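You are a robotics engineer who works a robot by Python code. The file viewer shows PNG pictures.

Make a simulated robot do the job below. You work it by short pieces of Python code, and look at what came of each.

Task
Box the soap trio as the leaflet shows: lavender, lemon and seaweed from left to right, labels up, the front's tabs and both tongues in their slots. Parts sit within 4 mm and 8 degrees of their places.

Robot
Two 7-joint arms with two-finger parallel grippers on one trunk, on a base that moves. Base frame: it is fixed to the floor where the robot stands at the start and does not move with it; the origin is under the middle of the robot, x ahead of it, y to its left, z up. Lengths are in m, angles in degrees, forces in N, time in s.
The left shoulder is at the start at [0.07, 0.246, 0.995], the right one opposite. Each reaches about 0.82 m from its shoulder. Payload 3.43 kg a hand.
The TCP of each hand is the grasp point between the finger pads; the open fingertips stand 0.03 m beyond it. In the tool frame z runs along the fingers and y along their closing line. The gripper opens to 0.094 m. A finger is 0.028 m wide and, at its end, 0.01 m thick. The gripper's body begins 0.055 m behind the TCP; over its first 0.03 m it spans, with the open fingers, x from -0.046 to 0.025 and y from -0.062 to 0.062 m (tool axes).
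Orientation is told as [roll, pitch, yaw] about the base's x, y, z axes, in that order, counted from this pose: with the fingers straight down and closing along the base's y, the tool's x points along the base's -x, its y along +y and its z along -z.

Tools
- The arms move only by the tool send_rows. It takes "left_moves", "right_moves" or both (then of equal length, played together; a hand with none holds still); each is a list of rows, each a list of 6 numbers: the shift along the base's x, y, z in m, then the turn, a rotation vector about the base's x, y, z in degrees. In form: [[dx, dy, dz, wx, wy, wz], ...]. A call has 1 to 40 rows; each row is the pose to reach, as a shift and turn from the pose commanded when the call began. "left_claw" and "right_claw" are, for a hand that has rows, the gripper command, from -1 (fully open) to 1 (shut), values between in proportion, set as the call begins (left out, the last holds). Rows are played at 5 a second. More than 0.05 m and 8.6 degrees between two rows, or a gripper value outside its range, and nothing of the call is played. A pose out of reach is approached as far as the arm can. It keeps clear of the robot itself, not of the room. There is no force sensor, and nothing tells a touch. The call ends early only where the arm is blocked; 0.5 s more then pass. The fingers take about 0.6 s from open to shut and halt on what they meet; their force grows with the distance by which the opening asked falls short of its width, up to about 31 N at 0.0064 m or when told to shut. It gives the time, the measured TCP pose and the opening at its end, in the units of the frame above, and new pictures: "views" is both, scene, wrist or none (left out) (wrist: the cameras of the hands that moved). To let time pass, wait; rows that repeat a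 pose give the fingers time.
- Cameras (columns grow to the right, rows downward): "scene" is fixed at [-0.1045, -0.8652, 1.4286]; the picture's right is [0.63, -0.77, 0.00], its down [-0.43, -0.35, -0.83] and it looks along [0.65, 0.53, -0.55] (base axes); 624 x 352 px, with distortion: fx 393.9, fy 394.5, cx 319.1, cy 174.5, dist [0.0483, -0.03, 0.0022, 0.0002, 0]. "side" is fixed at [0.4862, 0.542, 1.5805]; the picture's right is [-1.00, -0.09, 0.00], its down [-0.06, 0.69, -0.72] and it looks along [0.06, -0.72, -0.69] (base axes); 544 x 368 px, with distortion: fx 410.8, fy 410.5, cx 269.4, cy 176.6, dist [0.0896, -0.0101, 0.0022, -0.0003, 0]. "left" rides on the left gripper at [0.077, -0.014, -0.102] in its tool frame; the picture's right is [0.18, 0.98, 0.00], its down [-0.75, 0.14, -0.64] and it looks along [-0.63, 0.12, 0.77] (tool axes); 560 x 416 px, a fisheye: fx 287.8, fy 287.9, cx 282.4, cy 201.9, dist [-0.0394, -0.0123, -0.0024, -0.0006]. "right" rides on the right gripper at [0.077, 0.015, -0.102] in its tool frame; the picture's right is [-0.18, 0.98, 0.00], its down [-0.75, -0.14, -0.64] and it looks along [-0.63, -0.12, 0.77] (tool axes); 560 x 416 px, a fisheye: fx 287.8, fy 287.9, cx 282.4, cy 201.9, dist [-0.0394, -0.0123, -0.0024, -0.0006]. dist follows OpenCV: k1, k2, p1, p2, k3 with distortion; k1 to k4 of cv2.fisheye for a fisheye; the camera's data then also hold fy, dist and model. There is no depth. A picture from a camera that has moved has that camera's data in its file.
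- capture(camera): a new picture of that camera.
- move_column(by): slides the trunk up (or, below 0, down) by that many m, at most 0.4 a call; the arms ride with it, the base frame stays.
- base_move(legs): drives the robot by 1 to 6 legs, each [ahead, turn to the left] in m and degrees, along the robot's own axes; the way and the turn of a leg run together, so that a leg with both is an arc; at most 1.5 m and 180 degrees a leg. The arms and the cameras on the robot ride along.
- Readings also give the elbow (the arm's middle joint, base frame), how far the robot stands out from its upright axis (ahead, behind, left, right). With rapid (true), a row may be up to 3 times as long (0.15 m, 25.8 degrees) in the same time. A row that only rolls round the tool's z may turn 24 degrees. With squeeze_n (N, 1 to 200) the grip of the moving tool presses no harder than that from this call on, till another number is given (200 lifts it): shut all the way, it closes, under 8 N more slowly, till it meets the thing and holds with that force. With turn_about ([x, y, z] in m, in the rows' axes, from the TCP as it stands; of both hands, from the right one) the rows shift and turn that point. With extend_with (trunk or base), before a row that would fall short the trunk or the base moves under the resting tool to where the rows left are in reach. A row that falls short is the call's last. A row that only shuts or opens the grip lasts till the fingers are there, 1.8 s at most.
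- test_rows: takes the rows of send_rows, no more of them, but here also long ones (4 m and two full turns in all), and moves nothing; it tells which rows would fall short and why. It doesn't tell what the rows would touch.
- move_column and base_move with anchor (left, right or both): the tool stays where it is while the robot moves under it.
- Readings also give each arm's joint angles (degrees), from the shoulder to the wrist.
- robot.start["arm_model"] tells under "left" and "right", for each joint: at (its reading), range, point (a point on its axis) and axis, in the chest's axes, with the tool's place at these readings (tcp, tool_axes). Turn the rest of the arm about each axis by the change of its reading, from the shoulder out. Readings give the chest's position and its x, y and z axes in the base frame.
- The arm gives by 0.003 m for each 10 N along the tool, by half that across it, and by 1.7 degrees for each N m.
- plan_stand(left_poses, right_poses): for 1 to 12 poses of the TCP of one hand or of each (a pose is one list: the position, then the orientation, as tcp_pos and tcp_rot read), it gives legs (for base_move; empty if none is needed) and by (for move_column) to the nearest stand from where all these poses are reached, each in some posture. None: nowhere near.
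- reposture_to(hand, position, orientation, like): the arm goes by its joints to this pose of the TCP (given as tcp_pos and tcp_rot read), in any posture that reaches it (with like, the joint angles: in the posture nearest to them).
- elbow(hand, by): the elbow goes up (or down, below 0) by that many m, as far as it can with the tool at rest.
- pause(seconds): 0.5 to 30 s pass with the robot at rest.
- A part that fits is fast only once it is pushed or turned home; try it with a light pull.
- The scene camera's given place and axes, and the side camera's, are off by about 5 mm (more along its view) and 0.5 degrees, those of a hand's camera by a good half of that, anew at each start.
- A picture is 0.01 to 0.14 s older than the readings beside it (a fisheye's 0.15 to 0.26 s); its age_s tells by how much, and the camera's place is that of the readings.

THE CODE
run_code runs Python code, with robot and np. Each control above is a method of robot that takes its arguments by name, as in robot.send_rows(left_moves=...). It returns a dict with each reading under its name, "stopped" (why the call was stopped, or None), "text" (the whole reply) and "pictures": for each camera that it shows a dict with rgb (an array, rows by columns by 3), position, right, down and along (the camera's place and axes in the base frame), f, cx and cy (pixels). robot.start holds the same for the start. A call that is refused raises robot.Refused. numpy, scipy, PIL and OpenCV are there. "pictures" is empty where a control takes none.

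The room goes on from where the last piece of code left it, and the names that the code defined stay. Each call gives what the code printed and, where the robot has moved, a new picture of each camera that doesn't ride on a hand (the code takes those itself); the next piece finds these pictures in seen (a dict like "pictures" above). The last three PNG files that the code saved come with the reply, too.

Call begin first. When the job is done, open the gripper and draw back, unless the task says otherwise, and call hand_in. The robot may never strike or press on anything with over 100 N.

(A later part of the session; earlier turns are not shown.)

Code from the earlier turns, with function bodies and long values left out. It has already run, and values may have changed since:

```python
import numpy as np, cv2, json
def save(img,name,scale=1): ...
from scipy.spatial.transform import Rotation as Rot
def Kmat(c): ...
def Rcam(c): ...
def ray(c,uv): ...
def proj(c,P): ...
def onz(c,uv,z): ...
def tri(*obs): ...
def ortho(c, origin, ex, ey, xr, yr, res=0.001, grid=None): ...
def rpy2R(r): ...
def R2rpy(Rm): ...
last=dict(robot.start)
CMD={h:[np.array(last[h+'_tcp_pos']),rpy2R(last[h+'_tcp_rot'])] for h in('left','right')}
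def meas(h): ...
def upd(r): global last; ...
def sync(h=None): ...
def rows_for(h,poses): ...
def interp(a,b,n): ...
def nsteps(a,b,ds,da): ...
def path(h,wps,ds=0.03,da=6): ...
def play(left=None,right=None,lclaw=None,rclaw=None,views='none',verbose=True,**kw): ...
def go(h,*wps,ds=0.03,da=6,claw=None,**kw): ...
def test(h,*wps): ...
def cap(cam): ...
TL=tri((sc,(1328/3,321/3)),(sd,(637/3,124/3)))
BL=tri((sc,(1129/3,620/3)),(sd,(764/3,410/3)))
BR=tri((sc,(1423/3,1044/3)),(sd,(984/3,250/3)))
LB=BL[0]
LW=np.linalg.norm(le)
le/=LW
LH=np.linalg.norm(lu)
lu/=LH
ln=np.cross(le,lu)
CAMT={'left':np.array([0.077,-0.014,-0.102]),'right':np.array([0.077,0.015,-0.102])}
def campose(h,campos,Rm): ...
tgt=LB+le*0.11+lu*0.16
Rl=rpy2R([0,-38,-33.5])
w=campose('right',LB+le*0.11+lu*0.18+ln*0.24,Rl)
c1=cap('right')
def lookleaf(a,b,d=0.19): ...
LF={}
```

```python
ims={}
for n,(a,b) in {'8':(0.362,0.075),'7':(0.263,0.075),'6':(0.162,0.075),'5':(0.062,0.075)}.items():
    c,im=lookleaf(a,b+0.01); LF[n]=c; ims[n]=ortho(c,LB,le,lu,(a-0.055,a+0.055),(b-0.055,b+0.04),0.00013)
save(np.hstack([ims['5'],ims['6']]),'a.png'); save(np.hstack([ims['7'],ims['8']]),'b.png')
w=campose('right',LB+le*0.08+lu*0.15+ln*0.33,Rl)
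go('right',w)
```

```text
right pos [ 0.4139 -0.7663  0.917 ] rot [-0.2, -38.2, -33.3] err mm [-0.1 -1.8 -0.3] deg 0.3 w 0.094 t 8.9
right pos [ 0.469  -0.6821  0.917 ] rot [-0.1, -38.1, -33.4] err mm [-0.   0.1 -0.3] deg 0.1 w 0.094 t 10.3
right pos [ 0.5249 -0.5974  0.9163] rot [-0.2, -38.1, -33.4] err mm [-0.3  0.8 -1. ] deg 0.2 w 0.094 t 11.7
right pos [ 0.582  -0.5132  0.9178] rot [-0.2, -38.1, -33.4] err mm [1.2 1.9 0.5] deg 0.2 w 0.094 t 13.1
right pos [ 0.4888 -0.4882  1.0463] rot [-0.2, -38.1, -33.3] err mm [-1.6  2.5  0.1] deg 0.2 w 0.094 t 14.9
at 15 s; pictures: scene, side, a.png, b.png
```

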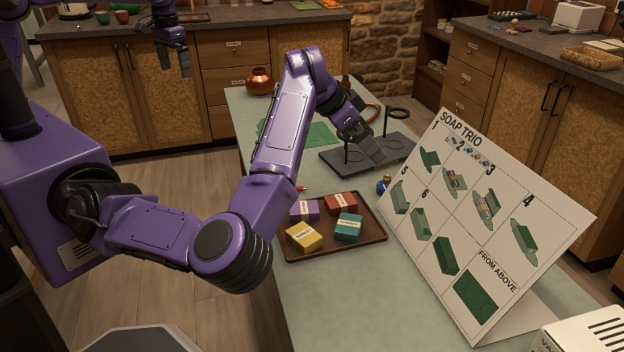

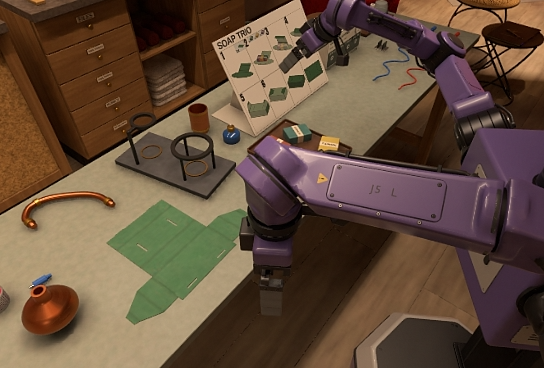

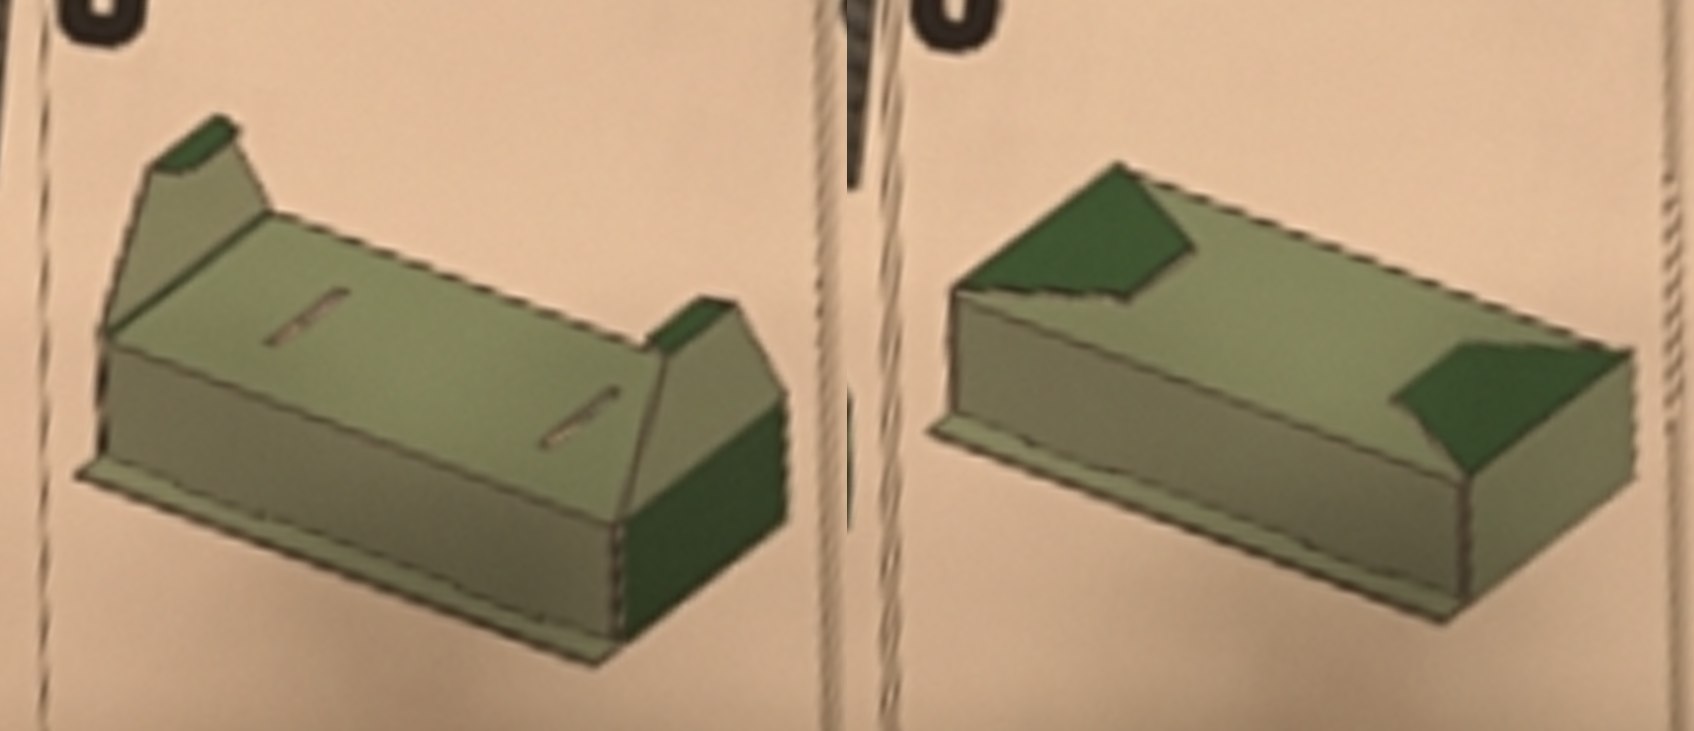

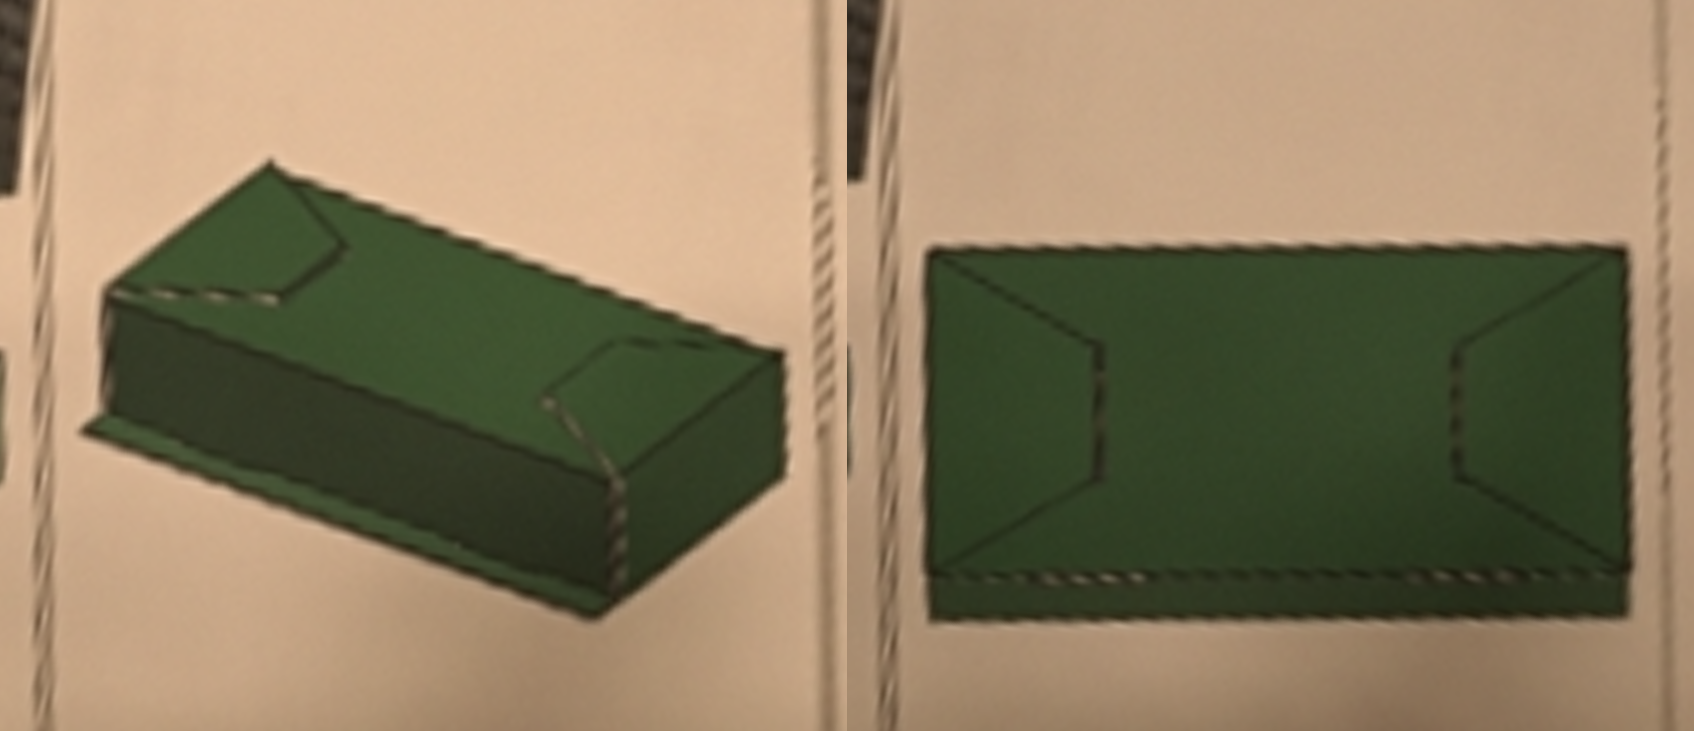

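```python
go('right',([0.40,-0.25,1.08],rpy2R([0,0,0])))
r=upd(robot.base_move(legs=[[0,36.4],[0.40,0],[0,-68.4]])); print(r['text']); sync()
```

```text
right pos [ 0.3984 -0.2482  1.0807] rot [-0.4, 0.2, 0.1] err mm [-1.6  1.8  0.7] deg 0.5 w 0.094 t 17.2
time: 24.5
left_tcp_pos: [0.8577, 0.1544, 1.0551]
left_tcp_rot: [0.0, 0.0, -30.5]
left_width: 0.0942
left_joint angles: [162.0, 11.0, 20.1, 83.7, 14.5, -99.8, 49.2]
left_elbow: [0.6325, 0.4018, 1.2557]
right_tcp_pos: [0.5422, -0.1723, 1.0822]
right_tcp_rot: [-0.3, 0.1, -30.2]
right_width: 0.094
right_joint angles: [154.3, 53.7, 60.7, 104.6, 0.5, -134.9, 97.2]
right_elbow: [0.2329, -0.2411, 1.165]
trunk travel left (down, up): [-0.575, 0.265]
robot x, y, heading: [0.3198, 0.2428, -30.6]
stands out: [0.566, 0.272, 0.359, 0.541]
chest position: [0.3233, 0.244, 0.9954]
chest axes: [[0.8618, -0.5072, -0.0002], [0.5072, 0.8618, -0.0004], [0.0003, 0.0002, 1.0]]
at 25 s; pictures: scene, side
```

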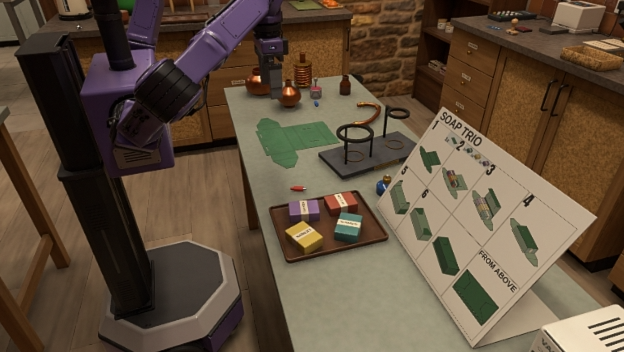

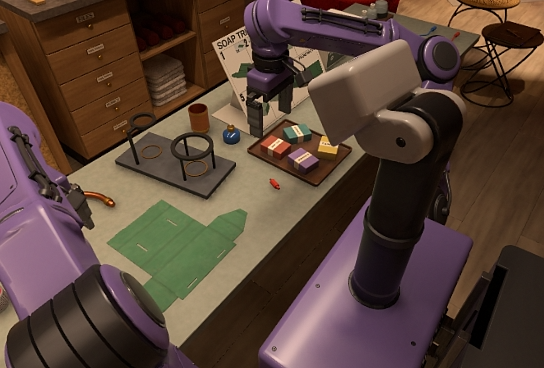

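```python
WYAW=-31.0; WO=np.array([0.705,0.0,0.785])
def WR(): return Rot.from_euler('z',WYAW,degrees=True).as_matrix()
def W2B(p): return WO+np.array(p,float)@WR().T
def B2W(p): return (np.array(p,float)-WO)@WR()
def WRot(r=0,p=0,y=0): return WR()@rpy2R([r,p,y])
def WP(p,r=0,pi=0,y=0): return (W2B(p),WRot(r,pi,y))
def wortho(c,z=0,xr=(-0.08,0.22),yr=(-0.21,0.21),res=0.0003,grid=None):
    # picture: right = -Wy, up = +Wx ; labels: columns = -y, rows = x
    return ortho(c,W2B([0,0,z]),-WR()[:,1],WR()[:,0],(-yr[1],-yr[0]),xr,res,grid)
print(B2W(CMD['left'][0]),B2W(CMD['right'][0]))
go('left',WP([-0.02,0.30,0.27]))
SV=[]
for p in ([-0.0,-0.015,0.2],[0.08,-0.015,0.13]):
    go('right',WP(p)); SV.append(cap('right'))
save(SV[0]['rgb'][::-1,::-1],'a.png',2); save(wortho(SV[0],grid=0.02),'b.png'); save(wortho(SV[1],grid=0.02),'c.png')
```

```text
[0.0514 0.211  0.2701] [-0.0508 -0.2315  0.2972]
left pos [0.8414 0.2682 1.0573] rot [-0.2, -0.2, -31.0] err mm [-1.   0.7  2.3] deg 0.3 w 0.0942 t 25.9
right pos [ 0.6964 -0.0144  0.9836] rot [-0.2, 0.2, -31.3] err mm [-0.9 -1.5 -1.4] deg 0.4 w 0.094 t 28.3
right pos [ 0.7656 -0.0538  0.9147] rot [-0.1, 0.3, -31.3] err mm [-0.2  0.3 -0.3] deg 0.4 w 0.094 t 29.7
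at 30 s; pictures: scene, side, a.png, b.png, c.png
```

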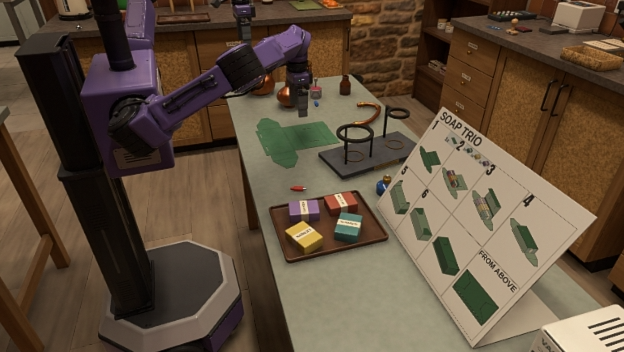

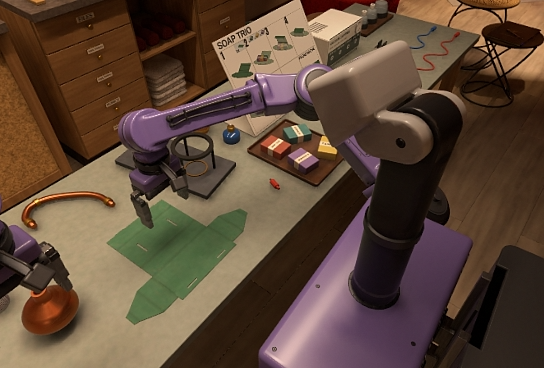

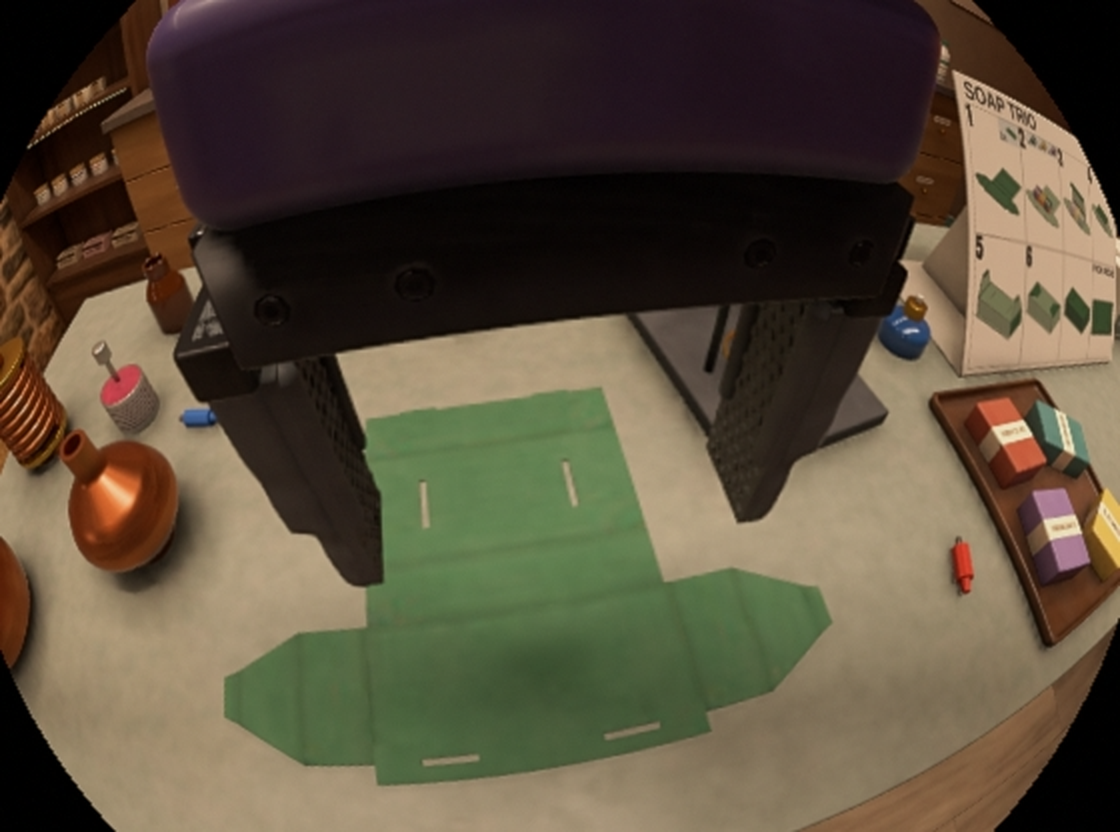

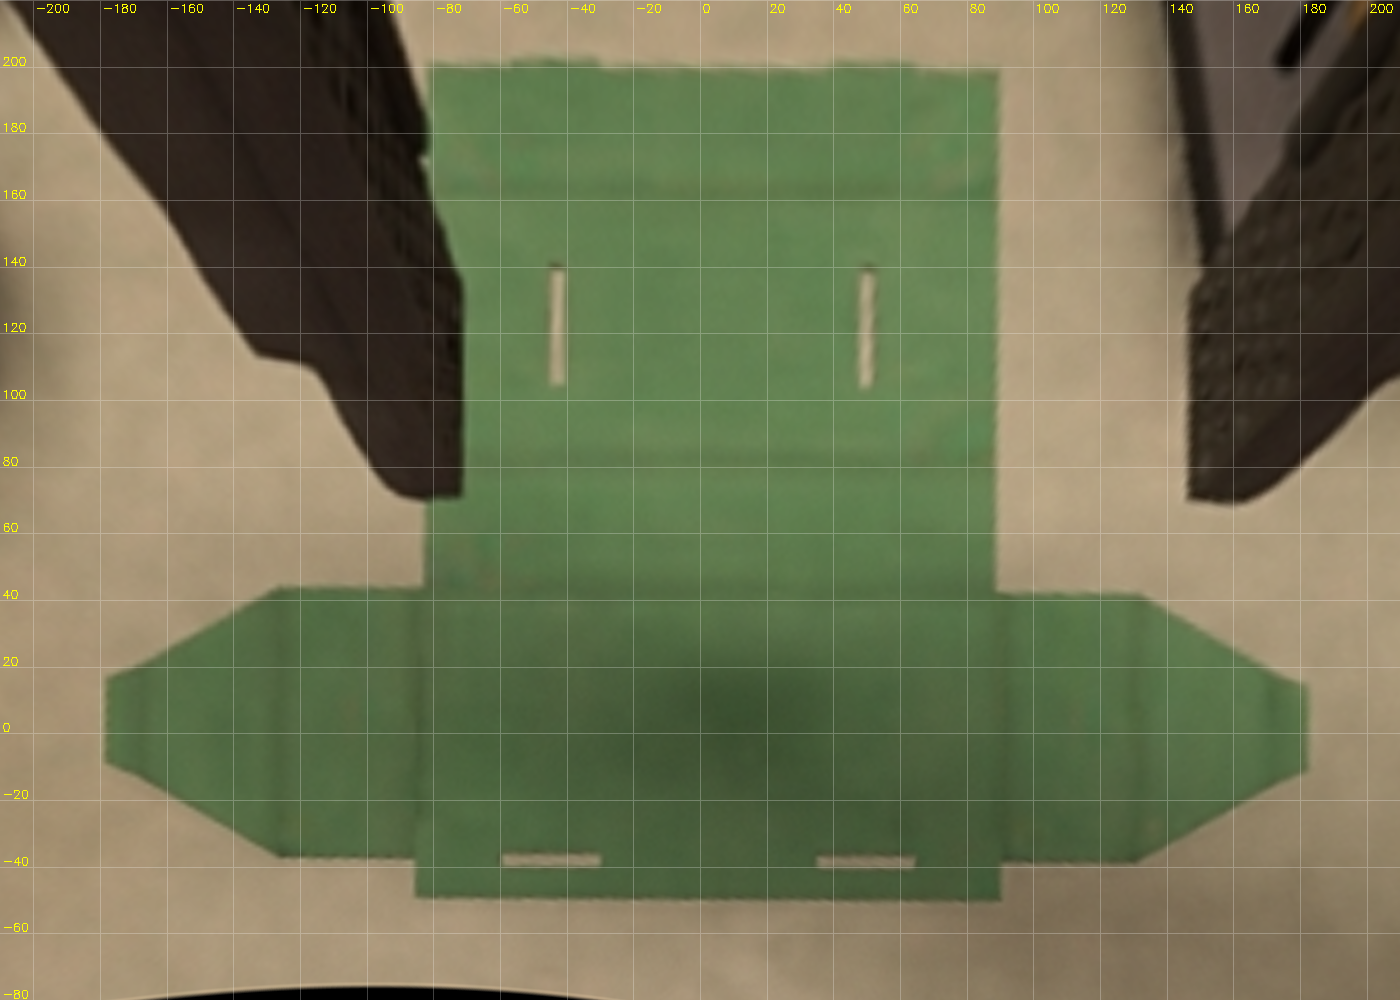

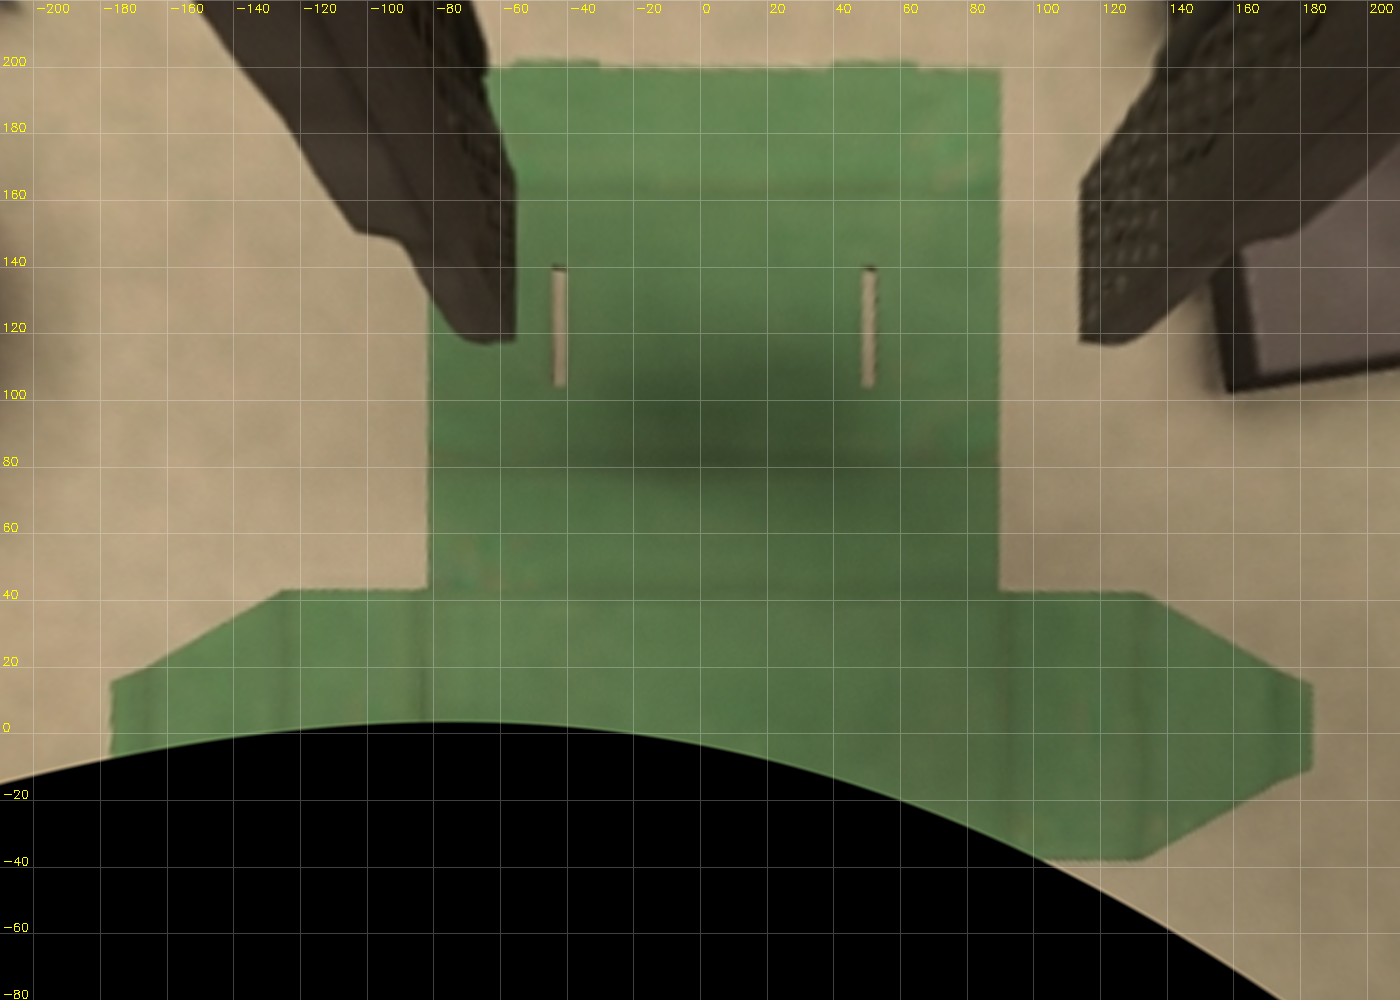

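```python
VIEWS=[]
def capv(h):
    c=dict(cap(h)); c['hand']=h; c['tcp']=meas(h); c['cmd']=[CMD[h][0].copy(),CMD[h][1].copy()]; c['w']=last[h+'_width']; return c
for p,o in [([0.08,-0.015,0.13],(0,0,0)),([0.0,-0.015,0.07],(0,0,0)),([0.10,-0.015,0.06],(0,0,0)),([0.02,-0.08,0.10],(0,0,45)),([0.02,0.02,0.12],(0,0,80)),([0.02,0.0,0.10],(0,0,-35)),([0.0,-0.015,0.12],(0,-20,0)),([0.0,-0.015,0.16],(0,15,0))]:
    go('right',WP(p,*o)); VIEWS.append(capv('right'))
go('right',WP([0.0,-0.43,0.2]))
TR=[capv('right')]
save(TR[0]['rgb'][::-1,::-1],'a.png',2)
save(np.vstack([np.hstack([v['rgb'][::-1,::-1] for v in VIEWS[i:i+4]]) for i in (0,4)]),'b.png')
```

```text
right pos [ 0.7658 -0.0538  0.9146] rot [-0.1, 0.2, -31.3] err mm [-0.   0.3 -0.4] deg 0.4 w 0.094 t 30.0
right pos [ 0.6967 -0.0129  0.8564] rot [-0.1, 0.0, -31.3] err mm [-0.6 -0.   1.4] deg 0.3 w 0.094 t 31.3
right pos [ 0.7789 -0.0647  0.8431] rot [0.0, 0.3, -31.3] err mm [-4.1 -0.3 -1.9] deg 0.4 w 0.094 t 32.7
right pos [ 0.6786 -0.0791  0.8841] rot [-0.1, -0.3, 13.8] err mm [-2.3 -0.2 -0.9] deg 0.4 w 0.094 t 34.8
right pos [0.7291 0.0056 0.905 ] rot [0.1, 0.3, 49.1] err mm [-3.3 -1.2  0. ] deg 0.3 w 0.094 t 36.5
right pos [ 0.7198 -0.0105  0.8842] rot [-0.1, 0.3, -66.4] err mm [-2.3 -0.2 -0.8] deg 0.5 w 0.094 t 41.0
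right pos [ 0.6946 -0.0134  0.9049] rot [0.1, -20.0, -31.0] err mm [-2.7 -0.5 -0.1] deg 0.1 w 0.094 t 42.8
right pos [ 0.6954 -0.0134  0.9449] rot [-0.1, 14.9, -30.8] err mm [-1.9 -0.5 -0.1] deg 0.3 w 0.094 t 44.4
right pos [ 0.4804 -0.3694  0.9858] rot [0.3, 0.1, -31.1] err mm [-3.1 -0.8  0.8] deg 0.3 w 0.094 t 47.8
at 48 s; pictures: scene, side, a.png
```

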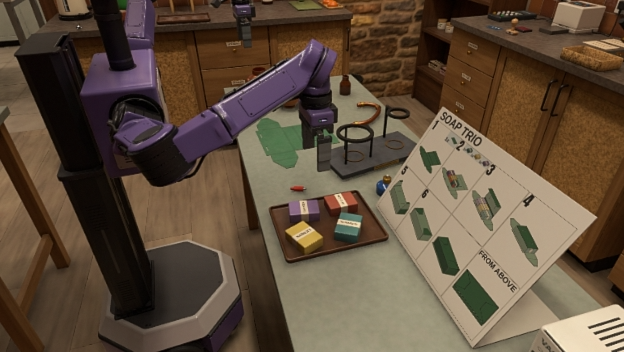

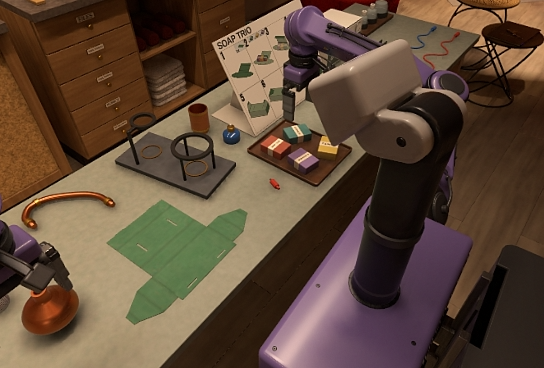

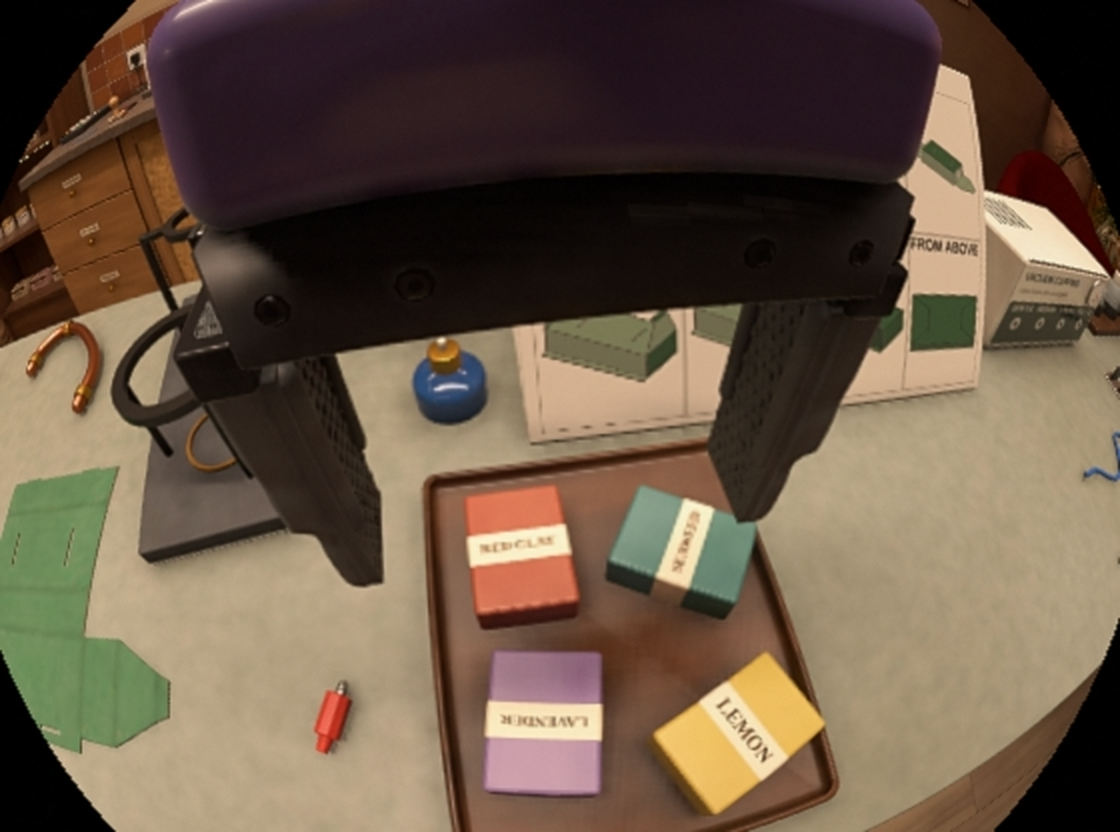

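```python
for p,o in [([0.04,-0.50,0.14],(0,0,0)),([-0.02,-0.40,0.13],(0,0,0))]:
    go('right',WP(p,*o)); TR.append(capv('right'))
go('right',WP([-0.03,-0.40,0.2]))
go('left',WP([0.0,0.05,0.25]))
for p,o in [([0.0,0.015,0.2],(0,0,0)),([0.08,0.015,0.13],(0,0,0)),([0.0,0.015,0.07],(0,0,0)),([0.08,0.015,0.06],(0,0,0)),([0.02,0.04,0.12],(0,0,-45)),([0.02,-0.02,0.12],(0,0,-80)),([0.02,0.0,0.10],(0,0,35)),([0.0,0.015,0.12],(0,-20,0)),([0.0,0.015,0.16],(0,15,0))]:
    go('left',WP(p,*o)); VIEWS.append(capv('left'))
save(np.vstack([np.hstack([v['rgb'][::-1,::-1] for v in VIEWS[i:i+3]]) for i in (8,11,14)]),'c.png')
save(np.vstack([np.hstack([v['rgb'][::-1,::-1] for v in VIEWS[i:i+3]]) for i in (0,3,5)]),'d.png')
```

```text
right pos [ 0.4797 -0.4494  0.9236] rot [0.2, 0.2, -31.1] err mm [-2.1 -0.2 -1.4] deg 0.3 w 0.094 t 49.2
right pos [ 0.4781 -0.3339  0.9152] rot [-0.1, -0.3, -31.1] err mm [-3.7 -1.3  0.2] deg 0.3 w 0.094 t 50.5
right pos [ 0.4703 -0.3258  0.9845] rot [0.1, -0.1, -31.1] err mm [-3.   1.6 -0.5] deg 0.2 w 0.094 t 51.5
left pos [0.7308 0.0427 1.0371] rot [0.0, 0.1, -30.9] err mm [ 0.  -0.2  2.1] deg 0.1 w 0.0942 t 53.8
left pos [0.7132 0.0133 0.9837] rot [0.0, 0.1, -30.9] err mm [ 0.5  0.4 -1.3] deg 0.1 w 0.0942 t 54.9
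left pos [ 0.7807 -0.0287  0.9131] rot [-0.1, 0.0, -30.9] err mm [-0.6 -0.4 -1.9] deg 0.1 w 0.0942 t 56.3
left pos [0.7107 0.0125 0.855 ] rot [-0.1, -0.1, -30.9] err mm [-2.  -0.4  0. ] deg 0.2 w 0.0942 t 57.7
left pos [ 0.7806 -0.0297  0.8457] rot [-0.1, -0.1, -31.0] err mm [-0.7 -1.4  0.7] deg 0.1 w 0.0942 t 58.8
left pos [0.7427 0.0237 0.9043] rot [0.0, -0.3, -75.9] err mm [-0.  -0.3 -0.7] deg 0.3 w 0.0942 t 61.0
left pos [ 0.7112 -0.0299  0.904 ] rot [-0.2, 0.0, -110.9] err mm [-0.6 -2.5 -1. ] deg 0.2 w 0.0942 t 62.6
left pos [ 0.7217 -0.0114  0.8856] rot [0.1, 0.2, 4.2] err mm [-0.4 -1.1  0.6] deg 0.3 w 0.0942 t 66.9
left pos [0.7117 0.0122 0.9058] rot [-0.1, -19.9, -31.0] err mm [-1.  -0.7  0.8] deg 0.1 w 0.0942 t 68.7
left pos [0.7133 0.0136 0.9455] rot [-0.2, 15.0, -31.0] err mm [0.6 0.7 0.5] deg 0.2 w 0.0942 t 70.5
at 70 s; pictures: scene, side, c.png, d.png
```

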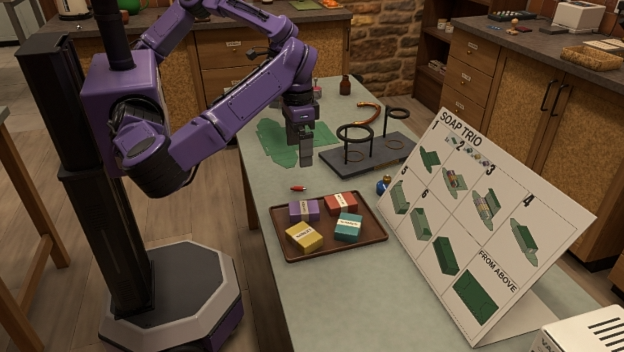

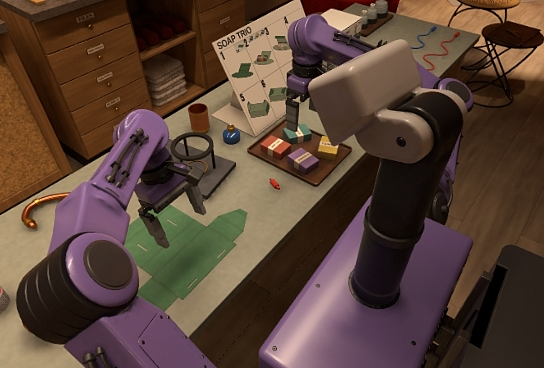

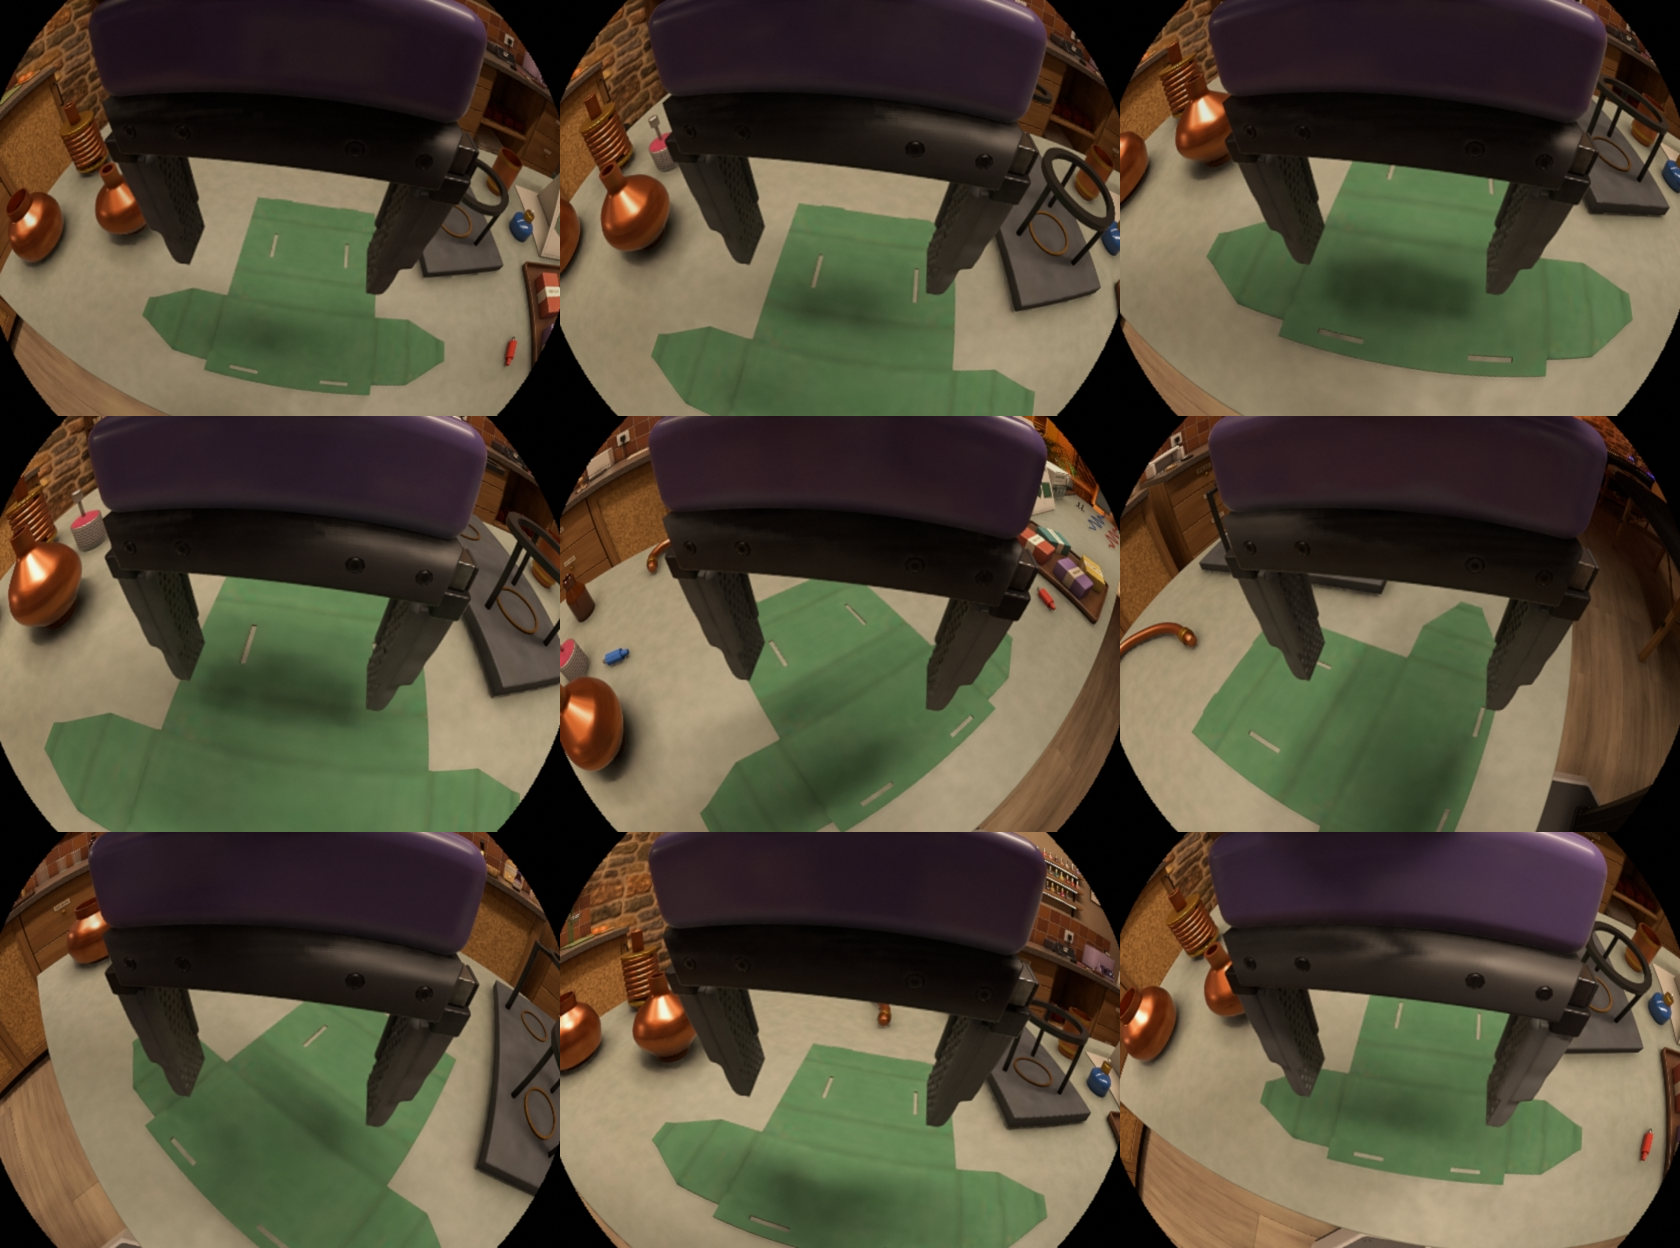

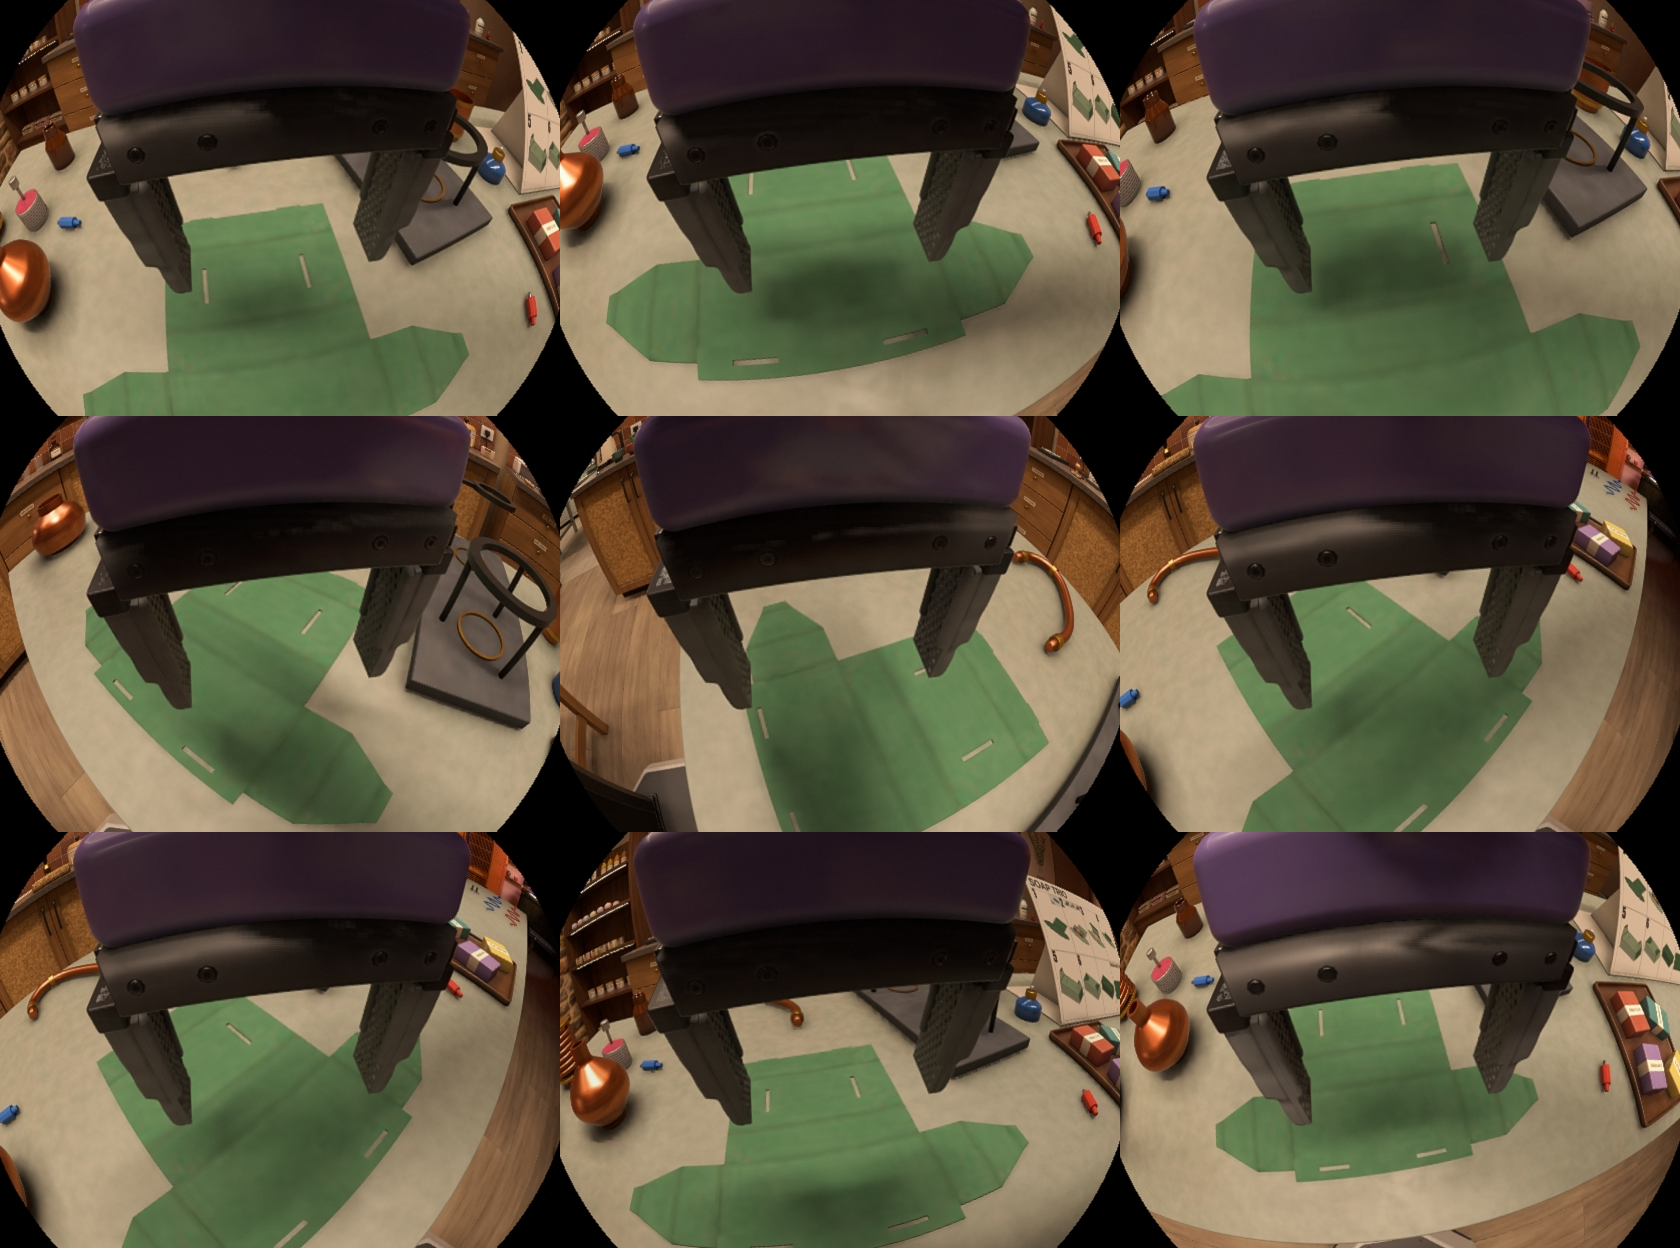

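```python
from scipy.optimize import least_squares
from scipy.ndimage import map_coordinates
G0=dict(lip=-51.5,lipy=87.7,hw=40.5,sy=129.5,dx=15.5,ty=170,te=180,ly=85.8,fe=197.3,tab=199.3,s0=-42.5,s1=-38.5,l0=44.3,l1=48.7,la=102,lb=138,sa=32.5,sb=62.5)
def edges(g):
    E=[]
    for s in (1,-1):
        def add(a,b,n): E.append((np.array([a[0],s*a[1]])/1e3,np.array([b[0],s*b[1]])/1e3,np.array([n[0],s*n[1]])/np.hypot(*n)))
        add((g['lip'],2),(g['lip'],84),(-1,0)); add((-48,g['lipy']),(-44,g['lipy']),(0,1))
        add((-g['hw'],92),(-g['hw'],126),(-1,0)); add((g['hw'],90),(g['hw'],126),(1,0))
        for q in (1,-1):
            a=np.array([q*g['hw'],g['sy']]); b=np.array([q*g['dx'],g['ty']]); d=b-a
            add(a+d*0.1,a+d*0.9,(q*d[1],abs(d[0])))
        add((-10,g['te']),(10,g['te']),(0,1))
        add((45,g['ly']),(120,g['ly']),(0,1)); add((120,g['ly']),(194,g['ly']),(0,1))
        add((g['fe'],2),(g['fe'],30),(1,0)); add((g['fe'],65),(g['fe'],82),(1,0)); add((g['tab'],39),(g['tab'],56),(1,0))
        add((g['s0'],37),(g['s0'],58),(1,0)); add((g['s1'],37),(g['s1'],58),(-1,0))
        add((106,g['l0']),(134,g['l0']),(0,1)); add((106,g['l1']),(134,g['l1']),(0,-1))
    return E
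def fmask(h):
    vs=[v['rgb'].astype(float) for v in VIEWS if v['hand']==h]
    m=np.max([v.mean(2) for v in vs],0)<88
    m=cv2.dilate(m.astype(np.uint8),np.ones((7,7),np.uint8))>0
    return m
FM={h:fmask(h) for h in('left','right')}
def camadj(c,d):
    # d: 6 params, shift (tool axes, mm) and turn (tool axes, deg)
    p,Rm=c['tcp']; c2=dict(c)
    c2['position']=c['position']+Rm@(np.array(d[:3])/1e3)
    Q=Rot.from_rotvec(Rm@np.radians(d[3:])).as_matrix()
    for k in('right','down','along'): c2[k]=Q@c[k]
    return c2
def bl2B(pose,P,dz=0):
    x,y,th,z=pose; c,s=np.cos(np.radians(th)),np.sin(np.radians(th)); P=np.atleast_2d(P)
    return W2B(np.c_[x/1e3+c*P[:,0]-s*P[:,1],y/1e3+s*P[:,0]+c*P[:,1],np.full(len(P),z/1e3+dz)])
def findedges(c,pose,g,rng=4.0,t=0.0015):
    ch=c['rgb'][...,0].astype(float); out=[]
    green=(c['rgb'][...,1].astype(float)-c['rgb'][...,0])
    for ie,(a,b,n) in enumerate(edges(g)):
        L_=np.linalg.norm(b-a); slot=ie%16>=12
        for f in np.linspace(0,1,max(2,int(L_/0.004))):
            P=a+(b-a)*f; u0=proj(c,bl2B(pose,P))[0]; u1=proj(c,bl2B(pose,P+(b-a)/L_*0.001))[0]; u2=proj(c,bl2B(pose,P+n*0.001))[0]
            tg=(u1-u0)/np.linalg.norm(u1-u0); nn=np.array([-tg[1],tg[0]]); nn*=np.sign(nn@(u2-u0))
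            H,Wd=ch.shape
            if not(8<u0[0]<Wd-8 and 8<u0[1]<H-8): continue
            if np.hypot(u0[0]-c['cx'],u0[1]-c['cy'])>285 and c['model']=='fisheye': continue
            ss=np.arange(-rng-1,rng+1.01,0.25); pts=u0+ss[:,None]*nn
            if 'hand' in c and FM[c['hand']][np.round(pts[:,1]).astype(int),np.round(pts[:,0]).astype(int)].any(): continue
            pr=np.mean([map_coordinates(ch,(pts+k*tg)[:,::-1].T,order=1) for k in(-1,0,1)],0)
            gr=np.convolve(np.gradient(pr),np.ones(5)/5,'same'); gr[:4]=0; gr[-4:]=0
            i=np.argmax(gr)
            if gr[i]<3: continue
            j=slice(max(0,i-5),i+6); wv=np.maximum(gr[j]-0.4*gr[i],0); s_=(ss[j]*wv).sum()/wv.sum()
            out.append((ie,u0+s_*nn))
    return out
def edgeres(c,obs,pose,g,t,bias):
    E=edges(g); ie=np.array([o[0] for o in obs]); uv=np.array([o[1] for o in obs])
    A=np.array([E[i][0] for i in ie]); N=np.array([E[i][2] for i in ie]); Bq=np.array([E[i][1] for i in ie])
    A3=bl2B(pose,A); N3=bl2B(pose,A+N)-A3; T3=bl2B(pose,Bq)-A3
    facing=np.sum((c['position']-A3)*N3,1)>0
    A3[:,2]+=np.where(facing,0,t/1e3)
    nrm=np.cross(A3-c['position'],T3); nrm/=np.linalg.norm(nrm,axis=1,keepdims=True); nrm*=np.sign(np.sum(nrm*N3,1))[:,None]
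    return np.sum(ray(c,uv)*nrm,1)*c['f']-bias
# first: per view pose of the blank (x,y,th) with nominal cameras
OBS=[];PV=[]
for c in VIEWS:
    pose=np.array([2.,-3,-0.3,0])
    for rng in (7,4,2.5):
        obs=findedges(c,pose,G0,rng)
        o2=[o for o in obs if o[0]%16<12] if rng>3 else obs
        r=least_squares(lambda q:edgeres(c,o2,q,G0,1.5,0),pose,loss='soft_l1',f_scale=0.3); pose=r.x
    OBS.append(obs);PV.append(pose); print(c['hand'],len(obs),pose,np.median(abs(r.fun)).round(2))
```

```text
right 160 [ 2.9037 -3.3832 -0.1962 -1.8674] 0.13
right 165 [ 0.5893 -3.2608 -0.1488 -4.3049] 0.36
right 120 [ 4.3278 -3.8377 -0.2321 -3.4509] 0.09
right 158 [ 2.3559 -3.7979 -0.1575 -2.0027] 0.32
right 157 [ 3.3727 -2.3696 -0.2675 -1.7623] 0.24
right 163 [ 1.0947 -4.2332 -1.2347 -2.5872] 0.23
right 192 [ 2.2106 -3.8826  0.5989 -1.701 ] 0.28
right 176 [-0.3778 -3.6104 -0.2136 -1.5357] 0.25
left 241 [ 1.2488 -4.779  -0.1379 -3.7538] 0.21
left 160 [ 5.6677 -4.0457 -0.0179 -5.4548] 0.15
left 152 [ 1.0311 -4.5379  0.0831 -5.605 ] 0.39
left 104 [ 3.2857 -3.827  -0.031  -4.3022] 0.14
left 171 [-1.2574 -3.0073 -0.5498 -6.3715] 0.23
left 160 [-2.017  -6.797  -2.0628 -4.3395] 0.19
left 156 [ 2.9171 -4.3702  3.4065 -3.8705] 0.3
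left 190 [ 1.3036 -2.6127 -2.9553 -0.6115] 0.36
left 172 [-1.8994 -3.5727  0.0053 -4.5868] 0.28
at 70 s; pictures: none, as the robot has not moved
```

```python
def wait(s=0.5): return upd(robot.pause(seconds=s))
def capv(h,pause=True):
    if pause: wait(0.5)
    c=dict(cap(h)); c['hand']=h; c['tcp']=meas(h); c['cmd']=[CMD[h][0].copy(),CMD[h][1].copy()]; c['w']=last[h+'_width']; return c
OLD=VIEWS; VIEWS=[]
lst=[([0.0,0.015,0.16],(0,15,0)),([0.0,0.015,0.12],(0,-20,0)),([0.02,0.0,0.10],(0,0,35)),([0.02,0.04,0.12],(0,0,-45)),([0.02,-0.02,0.12],(0,0,-80)),([0.08,0.015,0.06],(0,0,0)),([0.0,0.015,0.07],(0,0,0)),([0.08,0.015,0.13],(0,0,0)),([0.0,0.0,0.12],(15,0,0)),([0.0,0.03,0.12],(-15,0,0)),([0.0,0.015,0.2],(0,0,0))]
for p,o in lst:
    go('left',WP(p,*o),verbose=False); VIEWS.append(capv('left')); print(np.round((meas('left')[0]-CMD['left'][0])*1e3,1),end=' ')
go('left',WP([-0.02,0.30,0.27]))
go('right',WP([0.0,-0.05,0.22]))
for p,o in lst:
    go('right',WP([p[0],-p[1],p[2]],-o[0],o[1],-o[2]),verbose=False); VIEWS.append(capv('right')); print(np.round((meas('right')[0]-CMD['right'][0])*1e3,1),end=' ')
print()
OBS=[];PV=[]
for c in VIEWS:
    pose=np.array([2.,-3,-0.3,-2])
    for rng in (7,4,2.5):
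        obs=findedges(c,pose,G0,rng)
        o2=[o for o in obs if o[0]%16<12] if rng>3 else obs
        r=least_squares(lambda q:edgeres(c,o2,q,G0,1.5,0),pose,loss='soft_l1',f_scale=0.3); pose=r.x
    OBS.append(obs);PV.append(pose); print(c['hand'],len(obs),pose,np.median(abs(r.fun)).round(2))
```

```text
[0.7 0.7 0.4] [-0.7  0.2  1.8] [-0.2  0.9  1. ] [-0.   1.4  0.6] [-0.1 -1.6  1.3] [ 0.9  0.  -0.1] [ 1.3 -0.2 -1.6] [-0.1  0.  -0.9] [-0.3 -1.  -0.1] [1.  0.5 0.4] [-1.5 -1.8 -1. ] left pos [0.8432 0.2671 1.0559] rot [-0.3, 0.0, -31.0] err mm [ 0.8 -0.4  0.9] deg 0.3 w 0.0942 t 96.9
right pos [ 0.6772 -0.0408  1.0042] rot [-0.1, 0.0, -31.1] err mm [-2.   2.1 -0.8] deg 0.1 w 0.094 t 99.8
[-2.2 -0.6 -1.6] [-1.9 -1.1 -1.7] [-0.9 -0.5 -0.8] [ 0.1 -1.  -0.3] [-0.5 -1.3  0.1] [-0.4 -0.9 -1.5] [-2.1 -2.1 -1.5] [-2.1 -1.8 -0.3] [-0.3 -1.9  1. ] [-1.4 -1.5 -0.1] [-1.8 -2.2 -1.9] 
left 170 [ 0.8359 -3.3274 -0.053  -5.1301] 0.23
left 189 [ 1.9534 -4.322  -0.0117 -5.4286] 0.27
left 157 [ 1.4723 -4.1756 -0.067  -4.5181] 0.29
left 169 [ 0.162  -2.8378 -0.1861 -5.8619] 0.26
left 162 [-1.5423 -3.7154  0.0716 -4.9115] 0.18
left 104 [ 2.5974 -4.6033 -0.0674 -5.1882] 0.19
left 155 [ 0.3869 -4.3694  0.0019 -5.0003] 0.41
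left 160 [ 2.7652 -4.4647 -0.0918 -4.8773] 0.15
left 197 [ 1.3683 -4.6854  0.0513 -4.5785] 0.36
left 191 [-0.1074 -3.6245 -0.0773 -3.6734] 0.34
left 242 [ 1.3236 -3.408  -0.0563 -3.9055] 0.2
right 175 [ 2.37   -1.6067 -0.2929 -1.457 ] 0.22
right 190 [ 0.9516 -3.4404 -0.1607 -3.3342] 0.28
right 160 [ 1.5906 -4.0376 -0.2219 -1.8885] 0.21
right 171 [ 2.6124 -3.4877 -0.1342 -2.3786] 0.3
right 157 [ 2.2288 -2.0589 -0.3735 -1.6146] 0.27
right 103 [ 4.1223 -4.594  -0.1958 -2.5663] 0.15
right 161 [ 1.4529 -3.1747 -0.1979 -3.5359] 0.36
right 160 [ 2.152  -3.9217 -0.2217 -3.199 ] 0.13
right 198 [ 1.4154 -2.8412 -0.2319 -2.3358] 0.28
right 195 [ 2.3256 -3.5386 -0.1851 -2.1262] 0.28
right 241 [ 1.8806 -4.3996 -0.2269 -2.1965] 0.19
at 125 s; pictures: scene, side
```

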